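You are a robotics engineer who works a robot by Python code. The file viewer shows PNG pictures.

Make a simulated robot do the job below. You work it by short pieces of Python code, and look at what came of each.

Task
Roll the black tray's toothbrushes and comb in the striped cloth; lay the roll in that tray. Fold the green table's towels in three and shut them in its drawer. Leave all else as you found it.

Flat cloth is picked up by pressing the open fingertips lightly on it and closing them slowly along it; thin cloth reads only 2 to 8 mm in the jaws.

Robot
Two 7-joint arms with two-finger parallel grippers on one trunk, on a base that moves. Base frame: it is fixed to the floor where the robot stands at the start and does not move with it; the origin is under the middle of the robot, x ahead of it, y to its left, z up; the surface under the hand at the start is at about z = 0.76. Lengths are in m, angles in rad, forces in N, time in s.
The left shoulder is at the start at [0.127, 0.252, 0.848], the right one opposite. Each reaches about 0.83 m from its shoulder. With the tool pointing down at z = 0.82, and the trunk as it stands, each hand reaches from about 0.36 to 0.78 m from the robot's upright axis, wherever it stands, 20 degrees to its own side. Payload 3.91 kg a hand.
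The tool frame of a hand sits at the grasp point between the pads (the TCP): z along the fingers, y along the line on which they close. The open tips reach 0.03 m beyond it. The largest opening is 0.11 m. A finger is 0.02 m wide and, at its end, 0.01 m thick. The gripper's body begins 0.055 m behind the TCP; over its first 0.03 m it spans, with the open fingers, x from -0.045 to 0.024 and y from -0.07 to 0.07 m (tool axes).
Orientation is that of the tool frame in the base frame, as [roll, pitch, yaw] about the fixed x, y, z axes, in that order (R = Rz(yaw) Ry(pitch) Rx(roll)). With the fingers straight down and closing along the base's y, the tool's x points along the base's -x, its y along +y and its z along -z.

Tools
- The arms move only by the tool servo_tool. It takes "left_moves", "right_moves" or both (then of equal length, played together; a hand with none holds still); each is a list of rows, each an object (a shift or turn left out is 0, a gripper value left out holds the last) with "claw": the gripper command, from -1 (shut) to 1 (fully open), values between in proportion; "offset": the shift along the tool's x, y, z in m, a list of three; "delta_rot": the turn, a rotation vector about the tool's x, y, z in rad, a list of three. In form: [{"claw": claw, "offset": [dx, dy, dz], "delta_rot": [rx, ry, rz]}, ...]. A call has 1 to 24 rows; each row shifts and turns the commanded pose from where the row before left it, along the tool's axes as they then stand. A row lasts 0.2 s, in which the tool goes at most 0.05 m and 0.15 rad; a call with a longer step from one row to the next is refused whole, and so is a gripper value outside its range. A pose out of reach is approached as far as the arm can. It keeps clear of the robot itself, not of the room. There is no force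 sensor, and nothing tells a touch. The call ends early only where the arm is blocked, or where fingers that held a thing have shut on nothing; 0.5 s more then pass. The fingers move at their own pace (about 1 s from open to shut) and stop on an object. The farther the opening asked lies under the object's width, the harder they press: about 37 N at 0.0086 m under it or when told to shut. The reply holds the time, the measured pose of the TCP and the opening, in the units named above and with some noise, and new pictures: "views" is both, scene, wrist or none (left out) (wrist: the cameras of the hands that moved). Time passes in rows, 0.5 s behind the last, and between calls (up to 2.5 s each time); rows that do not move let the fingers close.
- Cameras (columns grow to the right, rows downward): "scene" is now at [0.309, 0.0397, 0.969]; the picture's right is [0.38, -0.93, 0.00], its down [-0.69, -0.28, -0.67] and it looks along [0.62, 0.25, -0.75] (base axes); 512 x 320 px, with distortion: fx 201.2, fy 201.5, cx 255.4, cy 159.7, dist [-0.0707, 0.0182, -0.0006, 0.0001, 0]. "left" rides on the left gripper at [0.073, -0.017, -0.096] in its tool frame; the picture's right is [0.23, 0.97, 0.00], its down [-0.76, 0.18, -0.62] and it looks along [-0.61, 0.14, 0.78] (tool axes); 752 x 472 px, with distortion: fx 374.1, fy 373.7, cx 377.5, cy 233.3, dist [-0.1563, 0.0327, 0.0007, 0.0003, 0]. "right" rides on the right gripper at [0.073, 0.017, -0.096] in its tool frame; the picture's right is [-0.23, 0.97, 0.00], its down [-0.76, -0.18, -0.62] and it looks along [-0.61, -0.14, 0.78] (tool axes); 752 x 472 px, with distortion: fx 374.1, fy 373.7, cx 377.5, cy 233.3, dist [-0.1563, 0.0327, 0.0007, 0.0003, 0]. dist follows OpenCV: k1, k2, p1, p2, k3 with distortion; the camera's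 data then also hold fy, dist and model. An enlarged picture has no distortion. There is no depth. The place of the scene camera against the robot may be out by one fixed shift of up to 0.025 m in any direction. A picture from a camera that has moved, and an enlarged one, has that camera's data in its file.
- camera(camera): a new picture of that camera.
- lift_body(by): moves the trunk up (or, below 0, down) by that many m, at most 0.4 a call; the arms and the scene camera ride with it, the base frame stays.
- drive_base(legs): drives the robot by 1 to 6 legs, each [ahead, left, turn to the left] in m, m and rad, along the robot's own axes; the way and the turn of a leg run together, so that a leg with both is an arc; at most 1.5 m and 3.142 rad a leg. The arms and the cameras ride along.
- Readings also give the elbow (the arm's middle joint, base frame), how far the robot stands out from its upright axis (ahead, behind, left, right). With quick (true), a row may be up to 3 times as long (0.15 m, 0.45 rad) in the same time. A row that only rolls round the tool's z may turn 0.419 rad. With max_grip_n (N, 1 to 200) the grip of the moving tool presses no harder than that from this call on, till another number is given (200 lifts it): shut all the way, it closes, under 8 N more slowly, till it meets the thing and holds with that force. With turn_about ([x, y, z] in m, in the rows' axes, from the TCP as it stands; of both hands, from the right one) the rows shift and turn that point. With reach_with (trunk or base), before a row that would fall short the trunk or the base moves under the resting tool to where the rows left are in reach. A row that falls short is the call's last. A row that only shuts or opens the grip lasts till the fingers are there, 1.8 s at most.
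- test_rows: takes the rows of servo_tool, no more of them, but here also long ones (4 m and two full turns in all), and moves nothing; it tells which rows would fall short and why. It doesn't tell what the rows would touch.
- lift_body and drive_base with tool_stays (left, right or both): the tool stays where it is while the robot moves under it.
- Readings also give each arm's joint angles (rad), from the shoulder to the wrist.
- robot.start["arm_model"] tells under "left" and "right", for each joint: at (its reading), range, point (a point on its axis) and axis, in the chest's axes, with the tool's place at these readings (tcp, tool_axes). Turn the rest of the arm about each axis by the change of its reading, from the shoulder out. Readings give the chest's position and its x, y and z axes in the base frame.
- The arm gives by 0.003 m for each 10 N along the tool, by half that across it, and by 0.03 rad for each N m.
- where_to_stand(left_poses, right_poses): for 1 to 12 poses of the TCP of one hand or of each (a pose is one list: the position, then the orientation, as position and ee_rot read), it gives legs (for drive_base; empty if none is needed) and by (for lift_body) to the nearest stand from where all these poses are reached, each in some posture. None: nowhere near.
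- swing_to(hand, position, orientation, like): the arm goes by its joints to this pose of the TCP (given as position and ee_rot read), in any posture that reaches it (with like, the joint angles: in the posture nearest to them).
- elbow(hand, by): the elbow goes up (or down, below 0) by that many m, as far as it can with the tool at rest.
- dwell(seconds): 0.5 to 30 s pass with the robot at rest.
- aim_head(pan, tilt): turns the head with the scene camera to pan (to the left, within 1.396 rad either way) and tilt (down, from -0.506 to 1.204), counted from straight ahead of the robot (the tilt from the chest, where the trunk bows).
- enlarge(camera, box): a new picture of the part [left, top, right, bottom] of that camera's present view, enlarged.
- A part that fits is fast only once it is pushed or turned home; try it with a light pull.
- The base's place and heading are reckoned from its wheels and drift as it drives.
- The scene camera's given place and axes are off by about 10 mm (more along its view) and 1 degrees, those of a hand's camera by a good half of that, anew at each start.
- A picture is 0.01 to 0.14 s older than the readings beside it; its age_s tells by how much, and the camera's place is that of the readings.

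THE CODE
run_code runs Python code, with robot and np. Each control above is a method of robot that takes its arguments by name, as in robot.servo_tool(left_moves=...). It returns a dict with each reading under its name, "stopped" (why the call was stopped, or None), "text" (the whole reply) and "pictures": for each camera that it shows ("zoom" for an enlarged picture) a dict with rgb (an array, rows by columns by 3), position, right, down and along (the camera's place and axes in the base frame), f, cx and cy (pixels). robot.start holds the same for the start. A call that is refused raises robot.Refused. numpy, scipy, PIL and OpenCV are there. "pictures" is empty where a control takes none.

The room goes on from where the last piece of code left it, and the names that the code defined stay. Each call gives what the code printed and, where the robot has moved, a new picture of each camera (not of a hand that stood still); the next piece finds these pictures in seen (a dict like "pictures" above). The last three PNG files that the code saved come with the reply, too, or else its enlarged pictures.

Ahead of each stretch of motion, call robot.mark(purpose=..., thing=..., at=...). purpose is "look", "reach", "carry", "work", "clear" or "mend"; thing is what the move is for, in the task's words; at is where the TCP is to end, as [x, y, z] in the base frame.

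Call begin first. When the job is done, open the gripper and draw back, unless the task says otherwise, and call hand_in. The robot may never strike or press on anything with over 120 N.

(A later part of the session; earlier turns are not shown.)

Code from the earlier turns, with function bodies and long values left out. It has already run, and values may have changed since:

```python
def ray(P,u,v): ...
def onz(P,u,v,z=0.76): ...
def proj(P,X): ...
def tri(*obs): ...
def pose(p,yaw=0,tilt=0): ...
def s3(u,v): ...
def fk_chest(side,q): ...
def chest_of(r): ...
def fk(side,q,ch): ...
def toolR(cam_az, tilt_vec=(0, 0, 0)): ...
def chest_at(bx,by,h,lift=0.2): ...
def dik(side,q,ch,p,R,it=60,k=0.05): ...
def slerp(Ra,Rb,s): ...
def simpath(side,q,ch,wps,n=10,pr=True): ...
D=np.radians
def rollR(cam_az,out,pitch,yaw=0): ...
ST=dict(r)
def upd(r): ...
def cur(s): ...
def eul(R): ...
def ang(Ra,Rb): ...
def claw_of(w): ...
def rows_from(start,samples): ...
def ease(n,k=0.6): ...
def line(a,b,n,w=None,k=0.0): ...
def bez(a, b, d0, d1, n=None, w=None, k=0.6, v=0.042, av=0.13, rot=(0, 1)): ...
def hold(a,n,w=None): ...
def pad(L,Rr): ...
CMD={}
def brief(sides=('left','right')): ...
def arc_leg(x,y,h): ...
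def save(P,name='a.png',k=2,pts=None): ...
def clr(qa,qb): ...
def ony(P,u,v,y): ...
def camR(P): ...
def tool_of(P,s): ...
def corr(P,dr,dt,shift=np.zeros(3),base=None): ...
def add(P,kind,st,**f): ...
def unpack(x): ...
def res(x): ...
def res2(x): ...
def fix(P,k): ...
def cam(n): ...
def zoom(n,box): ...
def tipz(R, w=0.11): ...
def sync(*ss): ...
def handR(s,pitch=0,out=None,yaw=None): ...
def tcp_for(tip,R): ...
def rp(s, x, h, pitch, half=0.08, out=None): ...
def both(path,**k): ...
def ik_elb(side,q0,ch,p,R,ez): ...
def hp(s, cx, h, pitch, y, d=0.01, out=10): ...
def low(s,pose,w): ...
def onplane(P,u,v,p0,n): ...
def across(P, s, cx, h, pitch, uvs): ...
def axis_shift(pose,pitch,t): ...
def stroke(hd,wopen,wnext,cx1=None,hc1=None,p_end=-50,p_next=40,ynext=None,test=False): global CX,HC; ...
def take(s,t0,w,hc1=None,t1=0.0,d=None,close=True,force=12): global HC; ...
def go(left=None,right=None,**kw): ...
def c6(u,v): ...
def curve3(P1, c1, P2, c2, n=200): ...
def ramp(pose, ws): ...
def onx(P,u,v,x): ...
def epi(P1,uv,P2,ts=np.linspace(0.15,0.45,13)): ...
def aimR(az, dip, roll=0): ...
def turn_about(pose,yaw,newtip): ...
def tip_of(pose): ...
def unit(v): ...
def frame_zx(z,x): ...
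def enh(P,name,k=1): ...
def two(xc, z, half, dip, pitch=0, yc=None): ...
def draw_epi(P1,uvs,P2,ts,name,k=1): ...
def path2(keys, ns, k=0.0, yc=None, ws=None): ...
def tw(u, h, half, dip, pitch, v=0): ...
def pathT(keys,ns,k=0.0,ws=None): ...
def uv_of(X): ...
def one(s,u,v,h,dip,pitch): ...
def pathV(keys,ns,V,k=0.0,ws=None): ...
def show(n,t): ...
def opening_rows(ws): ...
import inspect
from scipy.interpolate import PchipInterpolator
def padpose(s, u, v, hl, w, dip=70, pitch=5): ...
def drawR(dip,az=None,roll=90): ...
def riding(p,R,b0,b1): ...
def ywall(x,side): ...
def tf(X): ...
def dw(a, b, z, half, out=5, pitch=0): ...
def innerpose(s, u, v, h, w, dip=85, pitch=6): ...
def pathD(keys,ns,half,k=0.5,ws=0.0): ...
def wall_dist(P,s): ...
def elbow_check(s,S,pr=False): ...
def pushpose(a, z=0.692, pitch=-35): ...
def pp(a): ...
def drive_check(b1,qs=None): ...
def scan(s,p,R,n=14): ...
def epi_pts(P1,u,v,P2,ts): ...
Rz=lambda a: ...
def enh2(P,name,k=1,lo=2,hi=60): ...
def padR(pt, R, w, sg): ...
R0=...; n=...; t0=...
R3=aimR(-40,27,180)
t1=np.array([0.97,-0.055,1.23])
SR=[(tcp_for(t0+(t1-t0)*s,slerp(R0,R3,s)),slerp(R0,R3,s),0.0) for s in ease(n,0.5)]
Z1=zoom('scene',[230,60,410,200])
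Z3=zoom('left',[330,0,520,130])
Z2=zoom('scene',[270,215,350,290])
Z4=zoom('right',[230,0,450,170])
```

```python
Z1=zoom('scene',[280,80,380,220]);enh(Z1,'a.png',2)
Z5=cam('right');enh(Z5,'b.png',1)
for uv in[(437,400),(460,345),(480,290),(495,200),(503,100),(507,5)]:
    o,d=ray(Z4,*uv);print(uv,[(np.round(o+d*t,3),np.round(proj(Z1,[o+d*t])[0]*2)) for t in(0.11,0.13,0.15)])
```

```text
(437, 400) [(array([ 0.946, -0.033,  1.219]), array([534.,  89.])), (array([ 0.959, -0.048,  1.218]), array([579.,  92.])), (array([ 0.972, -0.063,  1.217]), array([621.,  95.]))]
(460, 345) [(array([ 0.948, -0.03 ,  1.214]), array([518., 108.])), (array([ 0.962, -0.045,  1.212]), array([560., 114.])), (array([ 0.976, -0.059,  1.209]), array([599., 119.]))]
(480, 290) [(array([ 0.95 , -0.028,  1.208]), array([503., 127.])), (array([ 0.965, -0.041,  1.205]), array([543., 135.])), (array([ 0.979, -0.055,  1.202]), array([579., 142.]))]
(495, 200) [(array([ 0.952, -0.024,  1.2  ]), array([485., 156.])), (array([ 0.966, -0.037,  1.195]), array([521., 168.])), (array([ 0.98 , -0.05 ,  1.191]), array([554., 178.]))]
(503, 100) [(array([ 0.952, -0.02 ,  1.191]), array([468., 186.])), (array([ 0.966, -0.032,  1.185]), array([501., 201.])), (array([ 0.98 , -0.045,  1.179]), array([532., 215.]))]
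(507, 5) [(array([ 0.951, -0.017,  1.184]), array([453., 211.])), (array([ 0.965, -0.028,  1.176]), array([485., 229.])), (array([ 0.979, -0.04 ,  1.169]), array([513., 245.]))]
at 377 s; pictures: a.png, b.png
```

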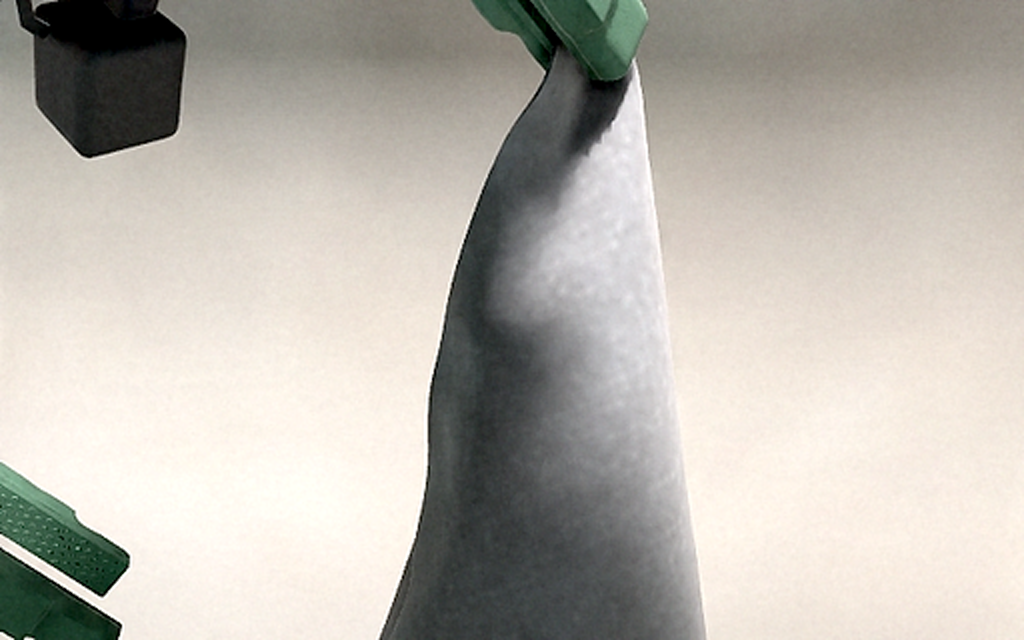

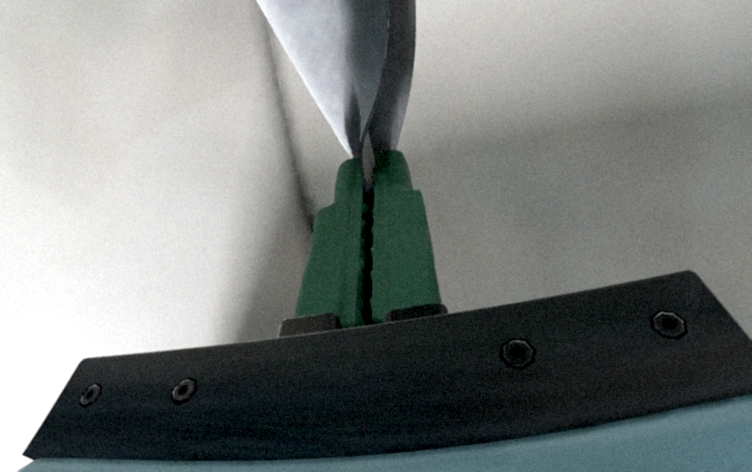

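```python
Rr=aimR(-85,5,0);l2=(tcp_for([0.955,0.045,1.125],Rr),Rr)
SL=bez(CMD['left'],l2,np.array([0,-0.01,0.03]),np.array([0,0.02,-0.01]),n=8,w=0.03,k=0.6)
robot.mark(purpose='reach',thing='grey towel',at=[0.955,0.0,1.125])
if go(left=SL,test=True): go(left=SL)
Z3=zoom('left',[250,0,520,230]);enh(Z3,'a.png',1)
Z1=zoom('scene',[260,100,380,220]);enh(Z1,'b.png',2)
```

```text
left wall clearance 0.077 end q [ 1.85  0.54 -0.81  1.54 -0.91  0.99 -0.78] elbow [0.72 0.41 0.99]
every row is in reach
t 379.5
  l [0.9514 0.075  1.1281] z [ 0.08 -0.99 -0.09] open 0.0297 q [ 1.84  0.54 -0.8   1.54 -0.92  1.   -0.77] elb [0.72 0.41 0.98]
   lag l [-0.001   0.0002  0.0005] 0.003
at 380 s; pictures: scene, left, a.png, b.png
```

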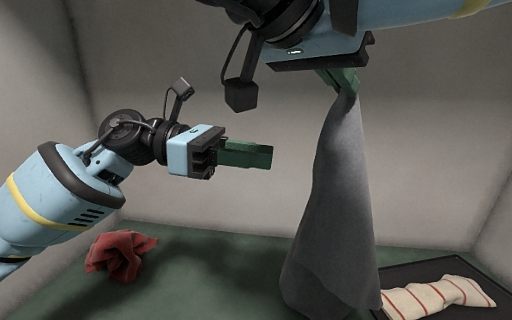

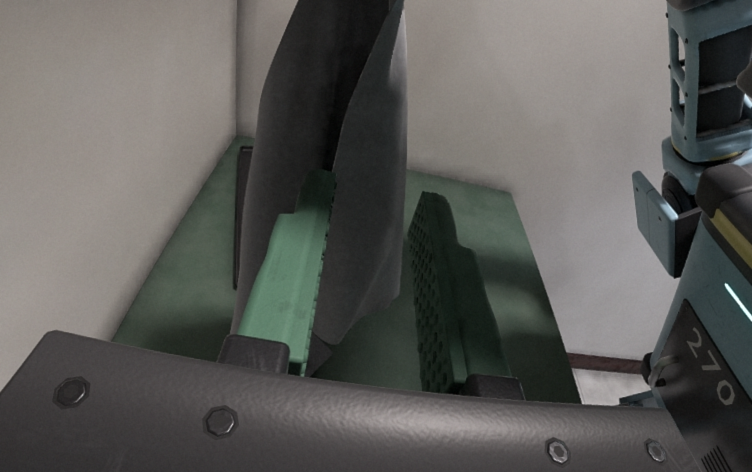

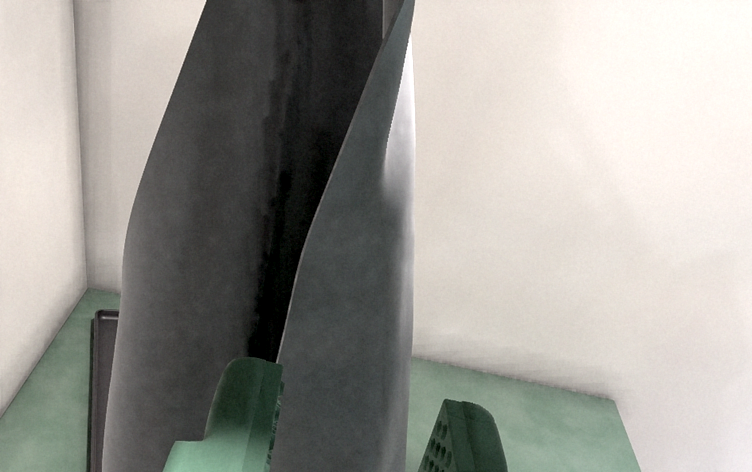

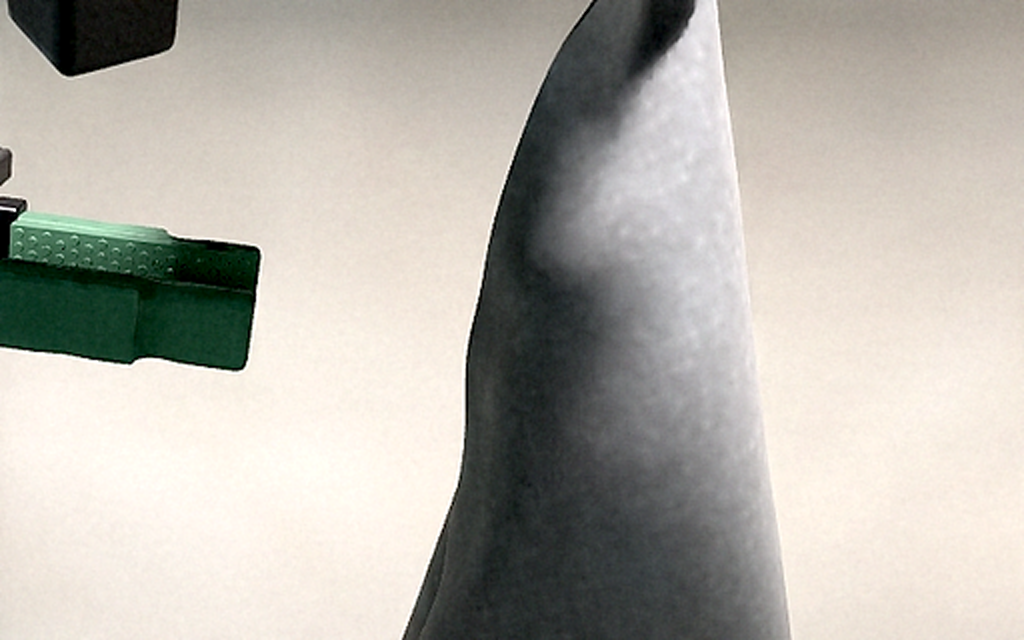

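```python
sil=[(u/2,v/2) for u,v in[(595,0),(555,60),(520,140),(495,215),(480,290),(468,360),(465,440),(458,490),(440,560),(420,630)]]
curve3(Z3,[(403,5),(385,45),(365,85),(348,125),(330,170),(312,220),(298,265),(280,355)],Z1,sil)
print('wing silhouette');print([np.round(ony(Z3,u,v,-0.04),3) for u,v in[(413,50),(414,150),(413,280),(410,400)]])
print('rear lobe');print([np.round(ony(Z3,u,v,-0.045),3) for u,v in[(205,5),(165,120),(125,240),(110,380)]])
```

```text
(403, 5) (array([ 0.9643, -0.0253,  1.1845]), [0.0001, 0.0001])
(385, 45) (array([ 0.9662, -0.0237,  1.1766]), [0.0001, 0.0001])
(365, 85) (array([ 0.9686, -0.0225,  1.1678]), [0.0002, 0.0002])
(348, 125) (array([ 0.9705, -0.0212,  1.1593]), [0.0002, 0.0002])
(330, 170) (array([ 0.9725, -0.0207,  1.1481]), [0.0001, 0.0001])
(312, 220) (array([ 0.9746, -0.02  ,  1.135 ]), [0.0, 0.0])
(298, 265) (array([ 0.976 , -0.0197,  1.1218]), [0.0002, 0.0002])
(280, 355) (array([ 0.9766, -0.0208,  1.0918]), [0.0, 0.0])
wing silhouette
[array([ 0.96 , -0.04 ,  1.174]), array([ 0.953, -0.04 ,  1.152]), array([ 0.943, -0.04 ,  1.117]), array([ 0.932, -0.04 ,  1.074])]
rear lobe
[array([ 1.012, -0.045,  1.17 ]), array([ 1.021, -0.045,  1.14 ]), array([ 1.032, -0.045,  1.102]), array([ 1.037, -0.045,  1.047])]
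at 380 s; pictures: none, as the robot has not moved
```

```python
Rs=aimR(-100,-10,0);print(np.round(Rs,2))
w=0.032
k1=padR([0.982,-0.018,1.152],Rs,w,-1)
S=bez(CMD['left'],k1,np.array([0.005,-0.01,0.005]),-Rs[:,2]*0.03,n=6,w=w,k=0.3,rot=(0,0.7))
S+=[padR(p,Rs,w_,-1)+(w_,) for p,w_ in[([0.977,-0.030,1.153],0.032),([0.970,-0.040,1.153],0.026),([0.962,-0.047,1.151],0.02),([0.958,-0.05,1.148],0.014)]]
if go(left=S,test=True): go(left=S)
Z3=zoom('left',[250,40,520,290]);enh(Z3,'a.png',1)
Z1=zoom('scene',[260,100,380,220]);enh(Z1,'b.png',2)
```

```text
[[ 0.03 -0.98 -0.17]
 [ 0.17  0.17 -0.97]
 [ 0.98  0.    0.17]]
left wall clearance 0.122 end q [ 1.81  0.19 -0.73  1.25 -0.75  1.09 -1.03] elbow [0.76 0.31 0.96]
every row is in reach
t 382.7
  l [ 0.9552 -0.0195  1.1428] z [-0.17 -0.97  0.17] open 0.0143 q [ 1.8   0.18 -0.72  1.26 -0.76  1.09 -1.02] elb [0.76 0.31 0.96]
   lag l [-0.001   0.0002  0.    ] 0.002
at 383 s; pictures: scene, left, a.png, b.png
```

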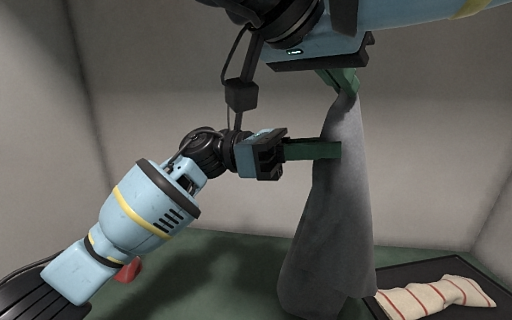

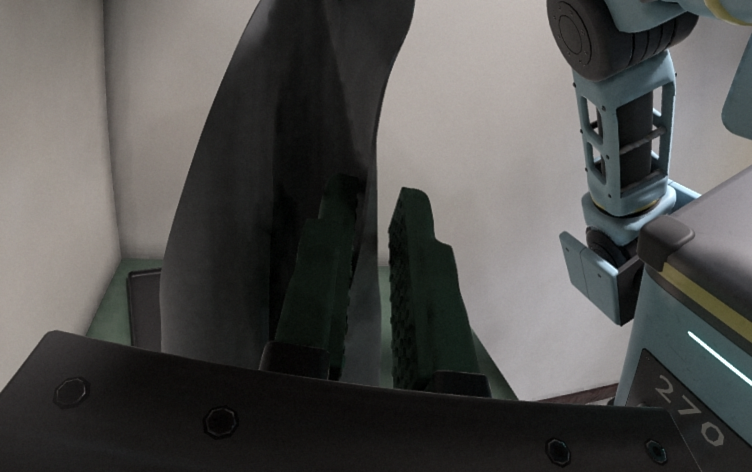

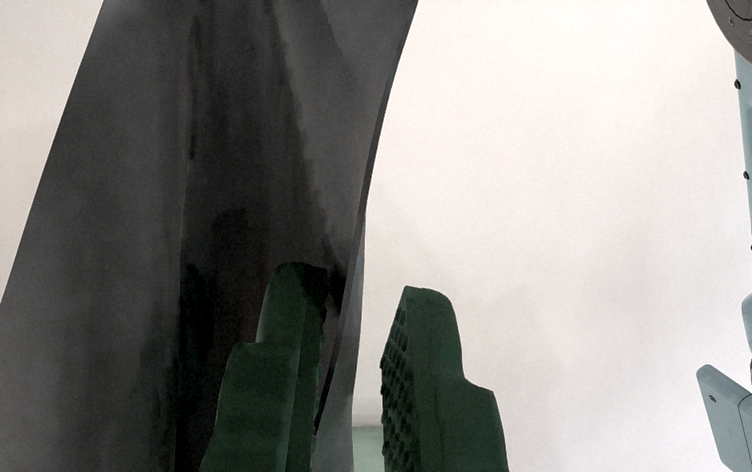

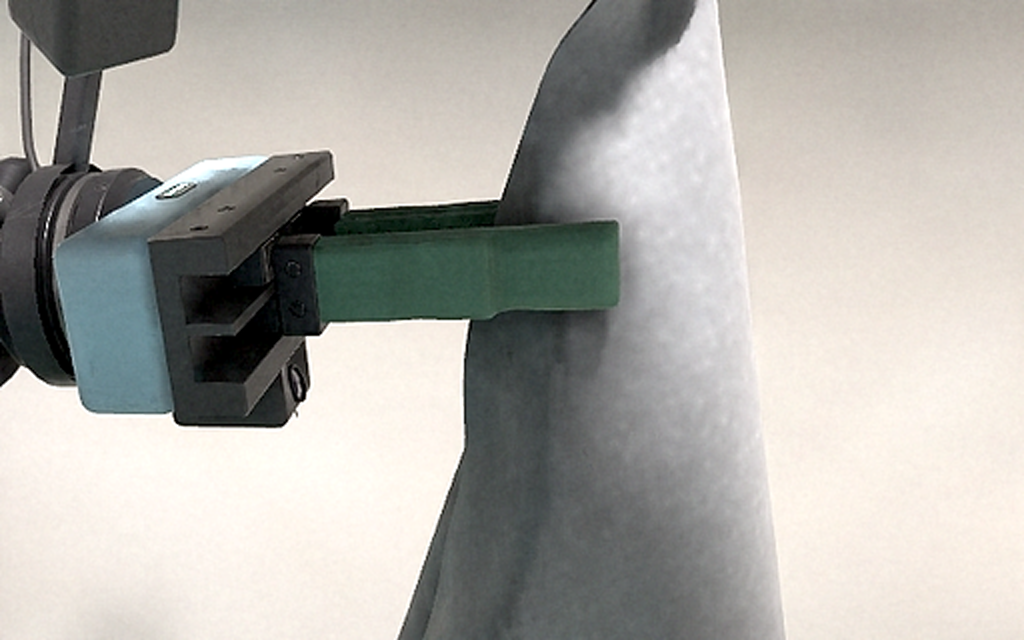

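```python
Rs2=aimR(-90,-12,0)
e=padR([0.918,-0.042,0.995],Rs2,0.014,-1)
S=bez(CMD['left'],e,np.array([-0.016,0,-0.05]),np.array([0.01,0,0.05]),n=11,w=0.014,k=0.5)
if go(left=S,test=True): go(left=S)
Z3=zoom('left',[250,40,520,290]);enh(Z3,'a.png',1)
Z1=zoom('scene',[255,195,365,295]);enh(Z1,'b.png',2)
```

```text
left wall clearance 0.168 end q [ 1.37  0.33 -0.74  1.63 -0.87  0.84 -1.19] elbow [0.68 0.35 0.84]
every row is in reach
t 388.4
  l [ 0.91   -0.0123  0.99  ] z [-0.   -0.98  0.21] open 0.0143 q [ 1.38  0.34 -0.76  1.63 -0.86  0.82 -1.2 ] elb [0.68 0.35 0.85]
   lag l [-0.001   0.0004  0.0012] 0.002
at 388 s; pictures: scene, left, a.png, b.png
```

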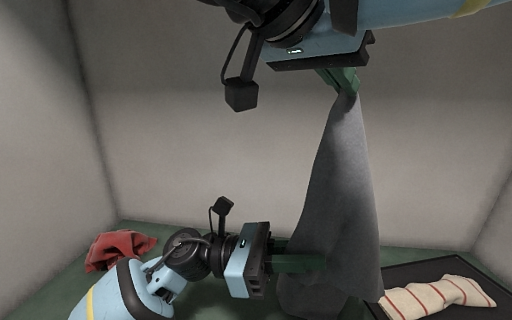

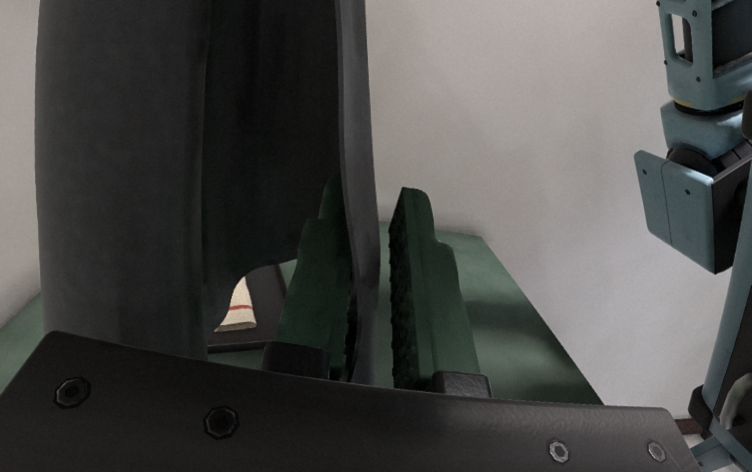

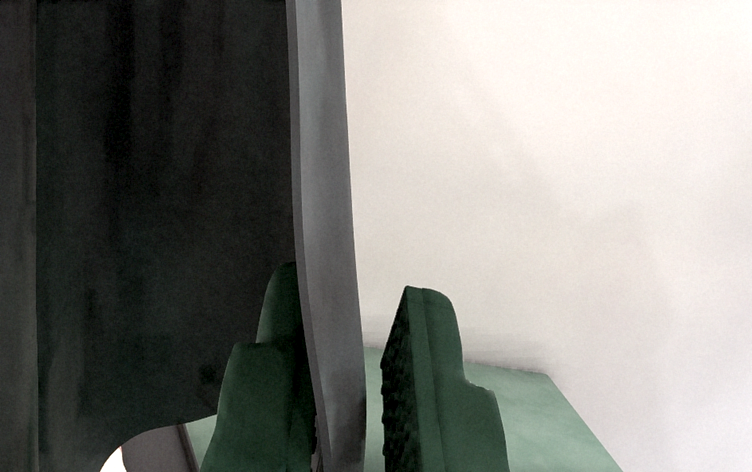

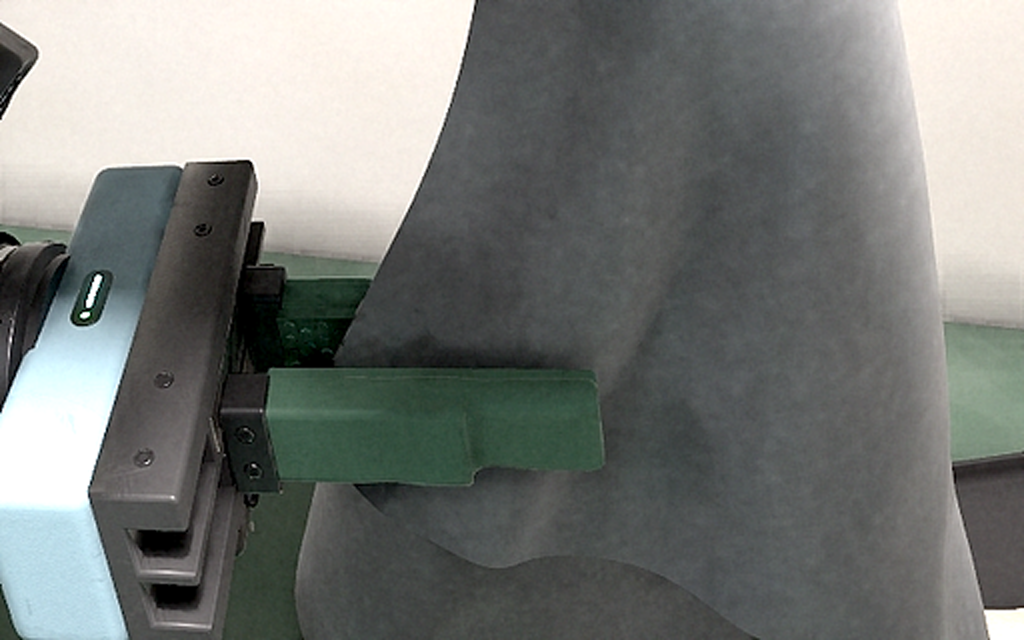

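```python
for uv in[(297,447),(335,365),(400,225),(355,487),(440,545),(500,568)]: print(uv,np.round(onx(Z1,uv[0]/2,uv[1]/2,0.913),4))
print('tip marks',np.round(onx(Z1,598/2,372/2,0.895),4),np.round(onx(Z1,603/2,468/2,0.895),4),tip_of(cur('left')))
```

```text
(297, 447) [0.913  0.0249 0.9629]
(335, 365) [0.913  0.0168 0.992 ]
(400, 225) [0.913  0.0043 1.037 ]
(355, 487) [0.913  0.0093 0.9526]
(440, 545) [ 0.913  -0.0136  0.9375]
(500, 568) [ 0.913  -0.0292  0.9332]
tip marks [ 0.895  -0.0401  1.0196] [ 0.895  -0.0447  0.9923] [ 0.91   -0.0416  0.9962]
at 388 s; pictures: none, as the robot has not moved
```

```python
Rs3=aimR(-90,-3,0)
e=(tcp_for([0.910,-0.002,0.967],Rs3),Rs3)
S=bez(CMD['left'],e,np.array([0,0.01,-0.015]),np.array([0,-0.015,0.003]),n=5,w=0.014,k=0.6)
if go(left=S,test=True): go(left=S)
Z3=zoom('left',[250,40,520,290]);enh(Z3,'a.png',1)
Z1=zoom('scene',[235,205,345,305]);enh(Z1,'b.png',2)
```

```text
left wall clearance 0.124 end q [ 1.41  0.47 -0.79  1.66 -0.89  0.9  -1.14] elbow [0.67 0.39 0.86]
every row is in reach
t 389.9
  l [0.9087 0.0281 0.9656] z [ 0.   -1.    0.05] open 0.0143 q [ 1.41  0.48 -0.78  1.66 -0.89  0.9  -1.14] elb [0.67 0.39 0.86]
   lag l [-0.0013  0.0001  0.0002] 0.003
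at 390 s; pictures: scene, left, a.png, b.png
```

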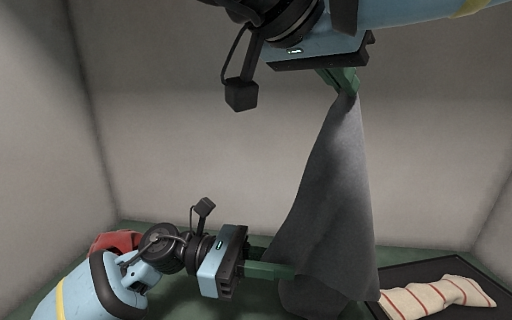

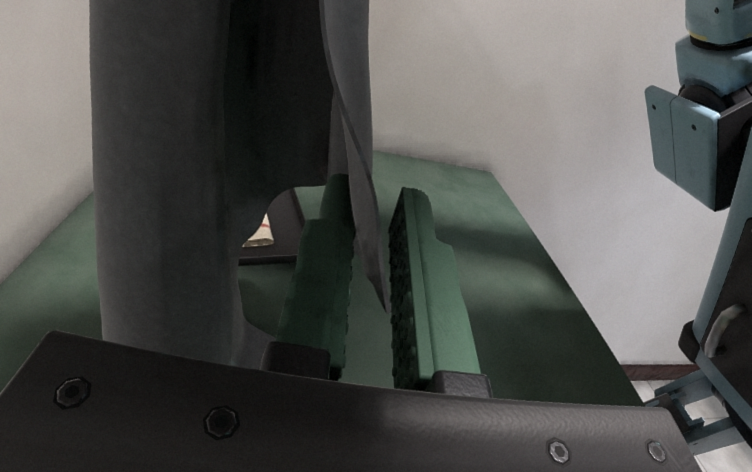

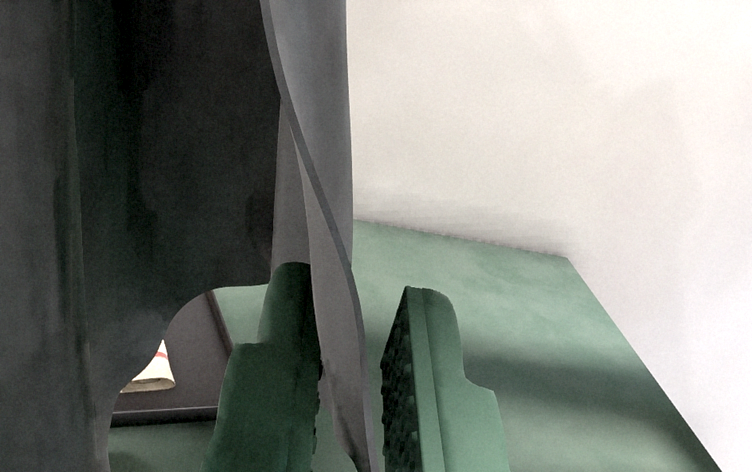

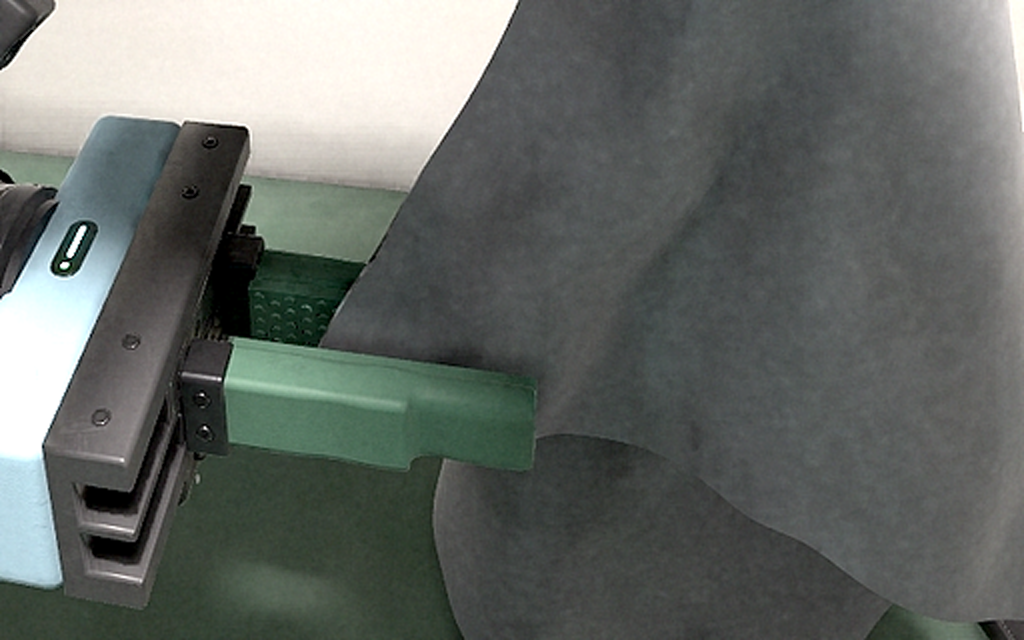

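```python
Pl=cam('left')
curve3(Pl,[(387,313)],Z1,[(370/2,265/2),(322/2,345/2),(270/2,432/2)])
curve3(Pl,[(378,210),(362,160),(340,105),(325,40)],Z1,[(u/2,v/2) for u,v in[(515,5),(470,100),(415,185),(370,265),(322,345),(270,432)]])
print(np.round(onx(Z1,540/2,438/2,0.915),4),tip_of(cur('left')))
```

```text
(387, 313) (array([0.9066, 0.054 , 0.9699]), [0.0, 0.0])
(378, 210) (array([0.9137, 0.043 , 0.9919]), [0.0001, 0.0001])
(362, 160) (array([0.9197, 0.0377, 1.0013]), [0.0001, 0.0001])
(340, 105) (array([0.9271, 0.0319, 1.0112]), [0.0001, 0.0001])
(325, 40) (array([0.9334, 0.0247, 1.0235]), [0.0, 0.0])
[ 0.915  -0.006   0.9495] [ 0.9087 -0.0019  0.9672]
at 390 s; pictures: none, as the robot has not moved
```

```python
e=(tcp_for([0.912,0.026,0.972],Rs3),Rs3)
go(left=line(CMD['left'],e,3,0.02,k=0.4))
Z3=zoom('left',[250,40,520,330]);enh(Z3,'a.png',1)
Z1=zoom('scene',[225,205,335,305]);enh(Z1,'b.png',2)
```

```text
t 391.4
  l [0.911  0.0567 0.9714] z [ 0.   -1.    0.05] open 0.0202 q [ 1.4   0.52 -0.74  1.66 -0.86  0.95 -1.15] elb [0.66 0.4  0.87]
   lag l [-0.001   0.0007  0.001 ] 0.003
at 392 s; pictures: scene, left, a.png, b.png
```

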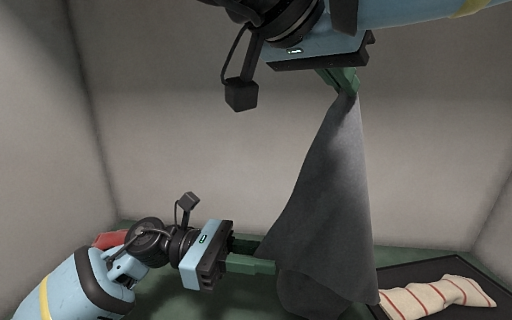

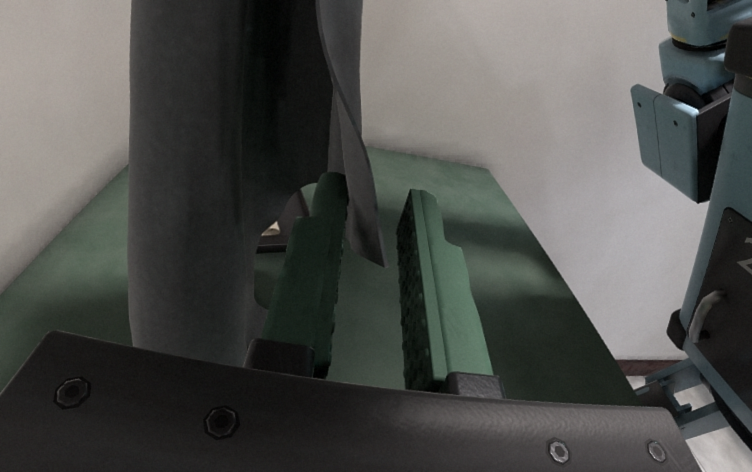

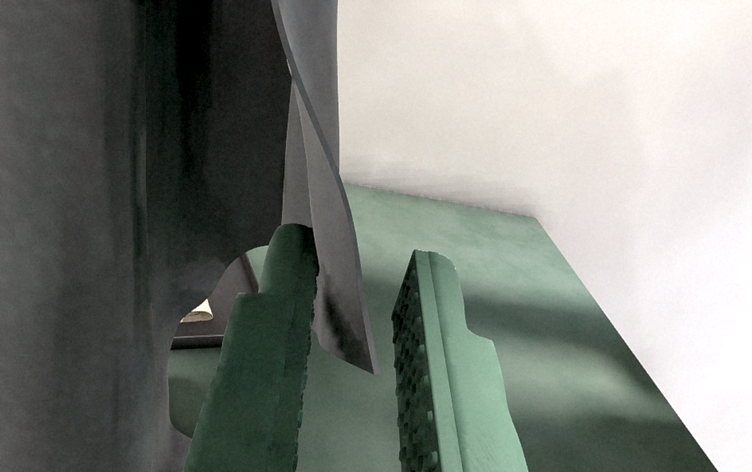

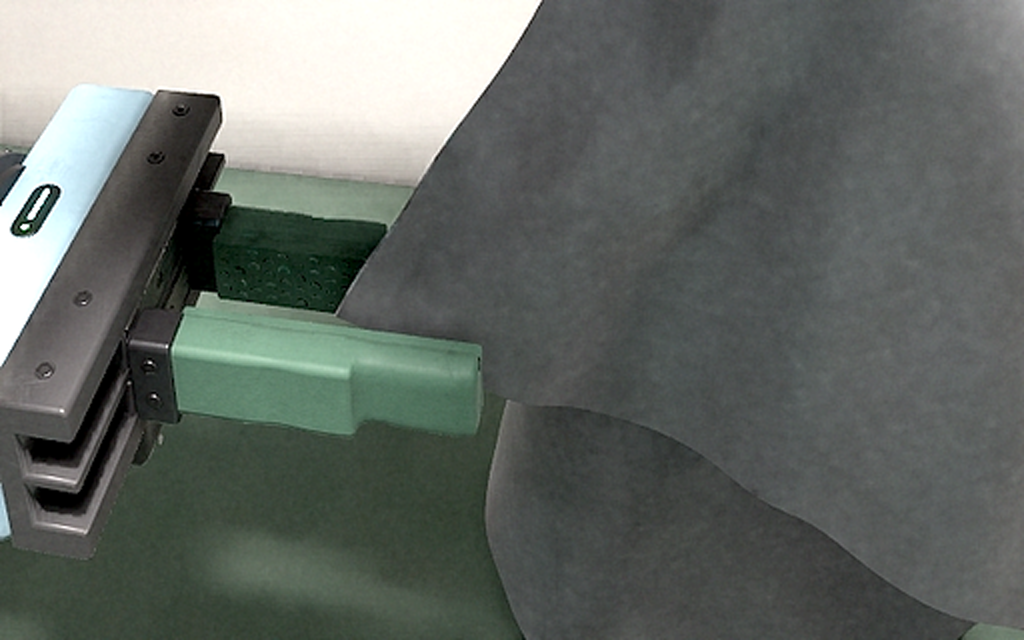

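```python
Pc,e=tri((Z3,376,374),(Z1,336/2,316/2));print(Pc,e,tip_of(cur('left')))
```

```text
[0.9107 0.066  0.9778] [0.0027, 0.0027] [0.9111 0.0267 0.973 ]
at 392 s; pictures: none, as the robot has not moved
```

```python
e=(tcp_for([0.913,0.044,0.979],Rs3),Rs3)
go(left=line(CMD['left'],e,2,0.02,k=0.3)+[e+(0.0,)],quiet=True);print(ST['left_opening'])
Z3=zoom('left',[250,40,520,330]);enh(Z3,'a.png',1)
YAW=D(5);YC=-0.015
def spread(T,n,shrink=0.012,k=0.5):
    t0={s:tip_of(CMD[s]) for s in T};t1={s:tip_of(T[s]) for s in T};R0={s:CMD[s][1] for s in T}
    m0=(t0['left']+t0['right'])/2;m1=(t1['left']+t1['right'])/2;d0=(t0['left']-t0['right'])/2;d1=(t1['left']-t1['right'])/2
    o={'left':[],'right':[]}
    for u in ease(n,k):
        d=unit(unit(d0)*(1-u)+unit(d1)*u)*(np.linalg.norm(d0)*(1-u)+np.linalg.norm(d1)*u-shrink*np.sin(np.pi*u)**0.6 if u<1 else np.linalg.norm(d1))
        for s,sg in(('left',1),('right',-1)):
            R=slerp(R0[s],T[s][1],u);o[s].append((tcp_for(m0+(m1-m0)*u+sg*d,R),R,0.0))
    return o
T={'left':two(0.93,1.24,0.132,55)['left'],'right':two(0.93,1.24,0.132,65)['right']}
S=spread(T,19)
print(np.linalg.norm(tip_of(CMD['left'])-tip_of(CMD['right'])),go(test=True,**S))
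```

```text
0.002
left wall clearance 0.068 end q [ 2.59  0.37 -1.08  1.   -1.07  1.86 -0.58] elbow [0.72 0.36 1.2 ]
right wall clearance 0.165 end q [ 2.86  0.44 -1.6   0.87 -0.81  1.93 -0.85] elbow [ 0.73 -0.36  1.26]
every row is in reach
0.27577345775110407 True
at 394 s; pictures: scene, left, a.png
```

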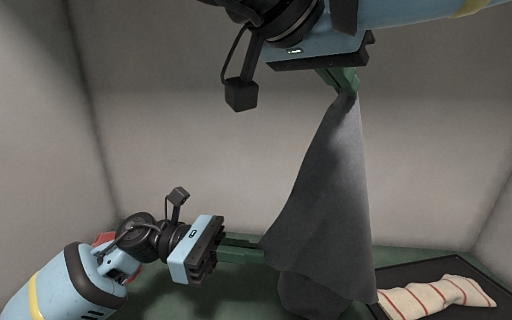

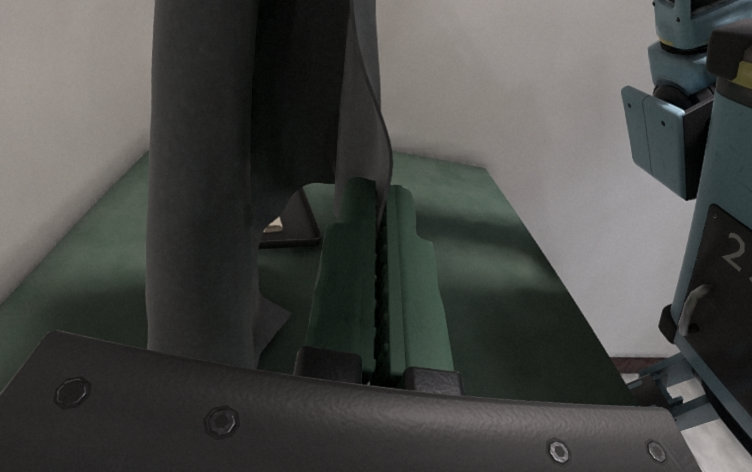

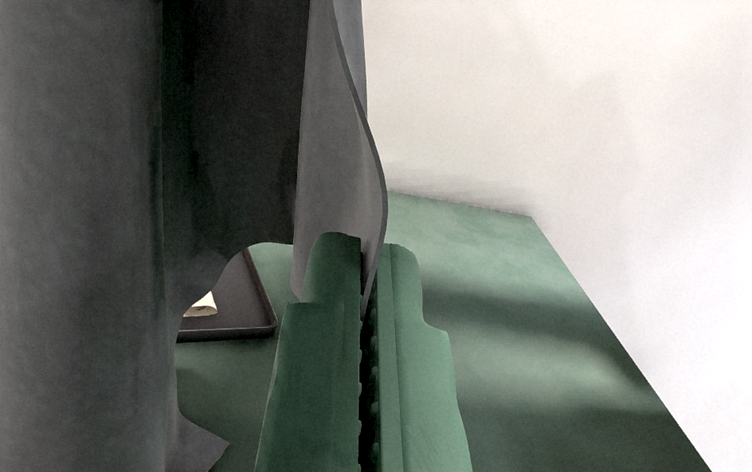

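```python
robot.mark(purpose='work',thing='grey towel',at=[float(x) for x in T['left'][0]])
go(**S)
Ps=cam('scene');enh(Ps,'a.png',2)
```

```text
t 398.5
  l [0.9154 0.1332 1.2622] z [ 0.05 -0.57 -0.82] open 0.0020 q [ 2.59  0.36 -1.06  1.   -1.09  1.87 -0.57] elb [0.72 0.35 1.2 ]
  r [ 0.9428 -0.1594  1.271 ] z [-0.04  0.42 -0.91] open 0.0020 q [ 2.84  0.44 -1.55  0.87 -0.85  1.94 -0.83] elb [ 0.74 -0.36  1.25]
   lag l [-0.0016 -0.0004  0.0015] 0.005
   lag r [ 0.0002 -0.0003  0.0003] 0.003
at 399 s; pictures: scene, right, left, a.png
```

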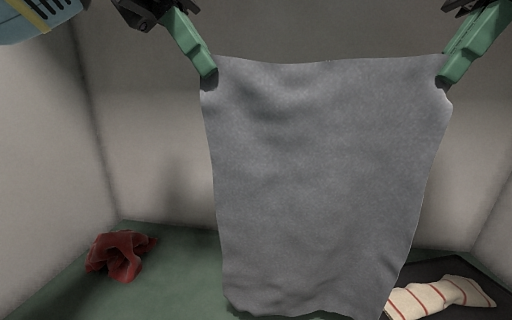

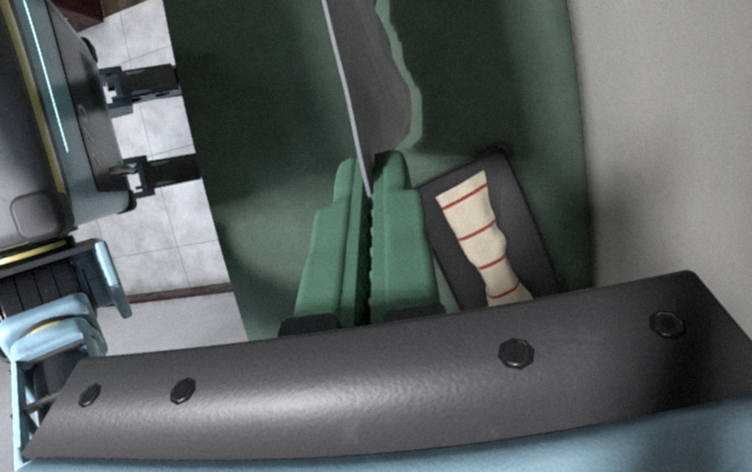

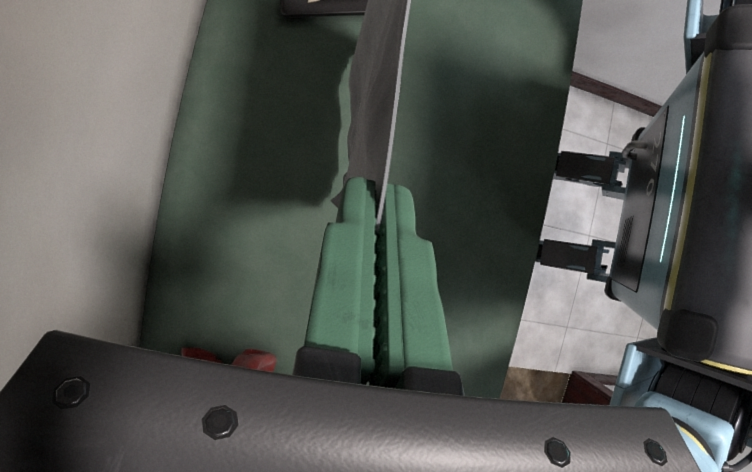

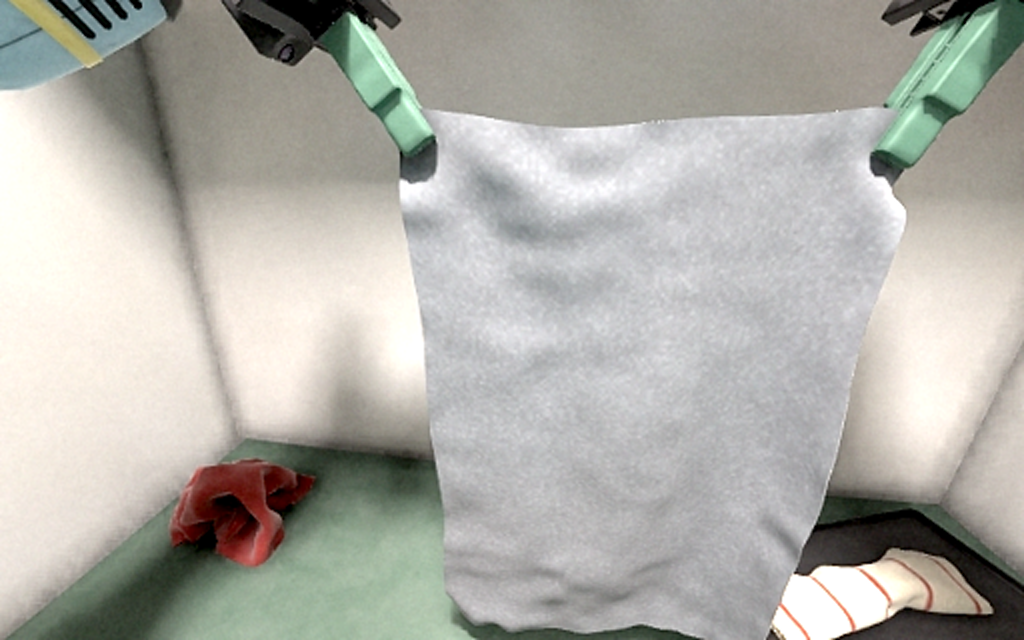

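```python
nY=np.array([np.cos(YAW),np.sin(YAW),0]);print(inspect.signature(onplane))
def onn(P,u,v,p0,n):
    o,d=ray(P,u,v);return o+d*((np.array(p0)-o)@n)/(d@n)
for uv in[(430,110),(580,127),(885,106),(400,180),(905,215),(425,350),(850,380)]: print(uv,np.round(onn(Ps,uv[0]/2,uv[1]/2,[0.93,-0.015,1],nY),3))
robot.mark(purpose='look',thing='grey towel',at=[float(x) for x in cur('left')[0]])
r=robot.aim_head(pan=0,tilt=0.95);upd(r)
Zs=zoom('scene',[170,40,380,170]);enh(Zs,'a.png',2)
Zl=zoom('left',[280,20,440,240]);enh(Zl,'b.png',1)
Zr=zoom('right',[310,0,470,200]);enh(Zr,'c.png',1)
```

```text
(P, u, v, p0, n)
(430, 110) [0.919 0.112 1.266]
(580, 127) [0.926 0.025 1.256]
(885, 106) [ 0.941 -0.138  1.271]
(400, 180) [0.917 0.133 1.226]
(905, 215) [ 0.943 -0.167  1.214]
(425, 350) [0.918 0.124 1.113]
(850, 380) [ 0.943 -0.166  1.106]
at 401 s; pictures: scene, a.png, b.png, c.png
```

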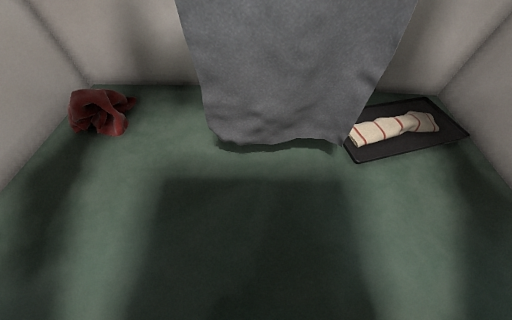

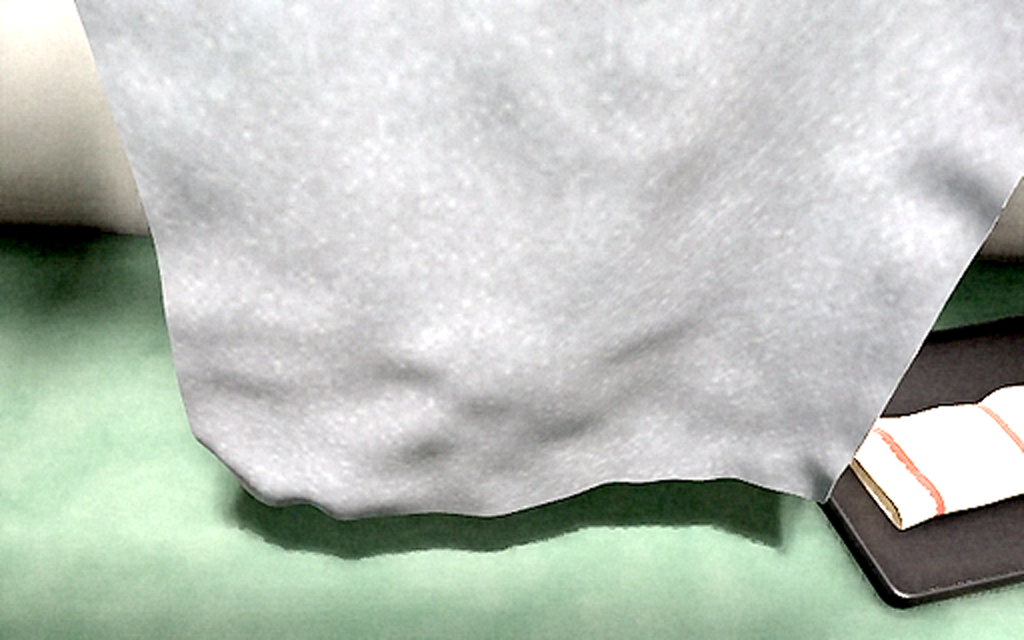

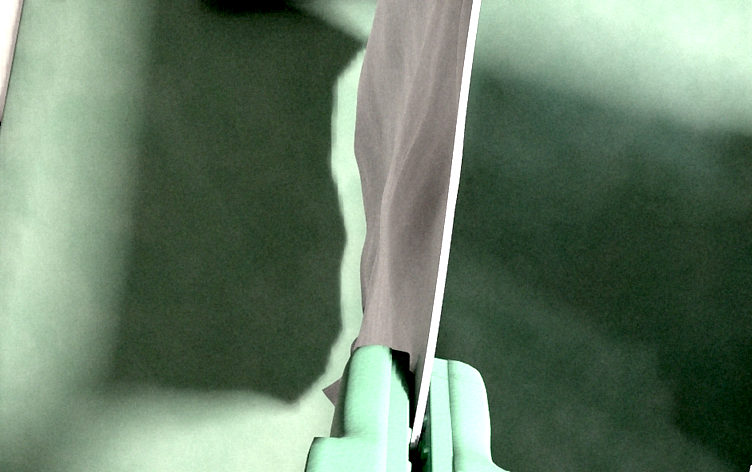

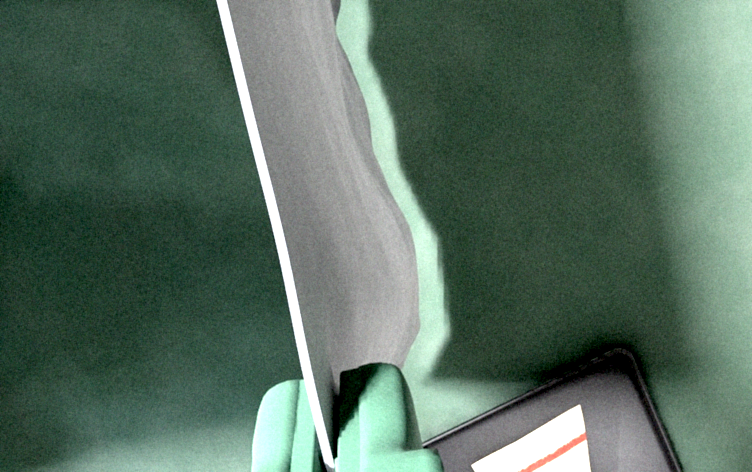

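```python
print('left corner',tri((Zs,193/2,435/2),(Zl,322,390)))
curve3(Zs,[(u/2,v/2) for u,v in[(340,519),(490,517),(610,483),(730,478)]],Zl,[(360,340),(366,300),(360,270),(366,230),(355,150),(360,70),(375,0)])
for uv in[(193,435),(340,519),(490,517),(610,483),(826,502)]: print(uv,np.round(onn(Zs,uv[0]/2,uv[1]/2,[0.935,-0.015,1],nY),3))
```

```text
left corner (array([0.9279, 0.1169, 0.8553]), [0.0055, 0.0055])
(170.0, 259.5) (array([0.9142, 0.0567, 0.8191]), [0.0001, 0.0001])
(245.0, 258.5) (array([ 0.9301, -0.0126,  0.8101]), [0.0002, 0.0002])
(305.0, 241.5) (array([ 0.9538, -0.0692,  0.8145]), [0.0004, 0.0004])
(365.0, 239.0) (array([ 0.9647, -0.1286,  0.8131]), [0.0, 0.0])
(193, 435) [0.923 0.121 0.858]
(340, 519) [0.928 0.06  0.802]
(490, 517) [ 0.935 -0.013  0.805]
(610, 483) [ 0.94  -0.066  0.83 ]
(826, 502) [ 0.949 -0.17   0.819]
at 401 s; pictures: none, as the robot has not moved
```

```python
def path3(keys,ns,k=0.0,ws=0.0):
    # keys: x, z, half, dip left, dip right, pitch, yc
    t=np.r_[0,np.cumsum(ns)];f=PchipInterpolator(t,np.array(keys,float));o={'left':[],'right':[]}
    for u in ease(int(t[-1]),k)*t[-1]:
        x,z,hf,dl,dr,pt,yc=f(u)
        o['left'].append(two(x,z,hf,dl,pt,yc)['left']+(ws,));o['right'].append(two(x,z,hf,dr,pt,yc)['right']+(ws,))
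    return o
keys=[(0.93,1.24,0.132,55,65,0,-0.015),(0.942,1.208,0.133,57,68,0,-0.012),(0.922,1.168,0.134,60,72,-3,-0.012),(0.885,1.125,0.134,62,75,-5,-0.015),(0.845,1.078,0.134,64,76,-6,-0.019),(0.81,1.035,0.134,65,76,-6,-0.022)]
S=path3(keys,[2,2,2,2,2],k=0.4)
robot.mark(purpose='work',thing='grey towel',at=[0.66,0.11,1.06])
print(go(test=True,**S))
b1=(0.236,-0.034,0.087);print(drive_check(b1,{s:elbow_check(s,S[s])[1] for s in S}))
```

```text
left wall clearance 0.045 end q [ 2.31  0.77 -1.17  2.09 -1.22  1.5  -0.18] elbow [0.68 0.47 1.11]
right wall clearance 0.034 end q [ 2.7   0.91 -1.57  2.07 -1.06  1.51 -0.36] elbow [ 0.7  -0.49  1.17]
every row is in reach
True
{'left': 0.045, 'right': 0.027}
at 401 s; pictures: scene
```

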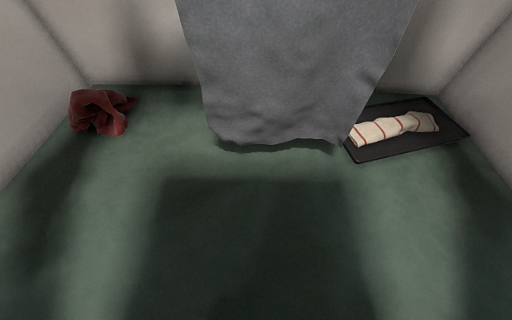

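```python
go(quiet=True,**S)
Za=zoom('scene',[150,60,400,215]);enh(Za,'a.png',2)
b1=(0.236,-0.026,0.087);dc=drive_check(b1);print(dc);assert min(dc.values())>0.02
r=robot.drive_base(legs=[arc_leg(*b1)]);upd(r);sync();print(r['stopped'],ST['robot x, y, heading']);brief()
```

```text
{'left': 0.045, 'right': 0.034}
None [0.2333, -0.0304, 0.08]
  l [0.6421 0.1157 1.0591] z [ 0.13 -0.41 -0.9 ] open 0.0020 q [ 2.28  0.76 -1.13  2.09 -1.23  1.53 -0.17] elb [0.53 0.46 1.1 ]
  r [ 0.6677 -0.1718  1.0677] z [ 0.08  0.25 -0.96] open 0.0020 q [ 2.65  0.91 -1.52  2.08 -1.08  1.54 -0.34] elb [ 0.55 -0.5   1.17]
at 406 s; pictures: scene, right, left, a.png
```

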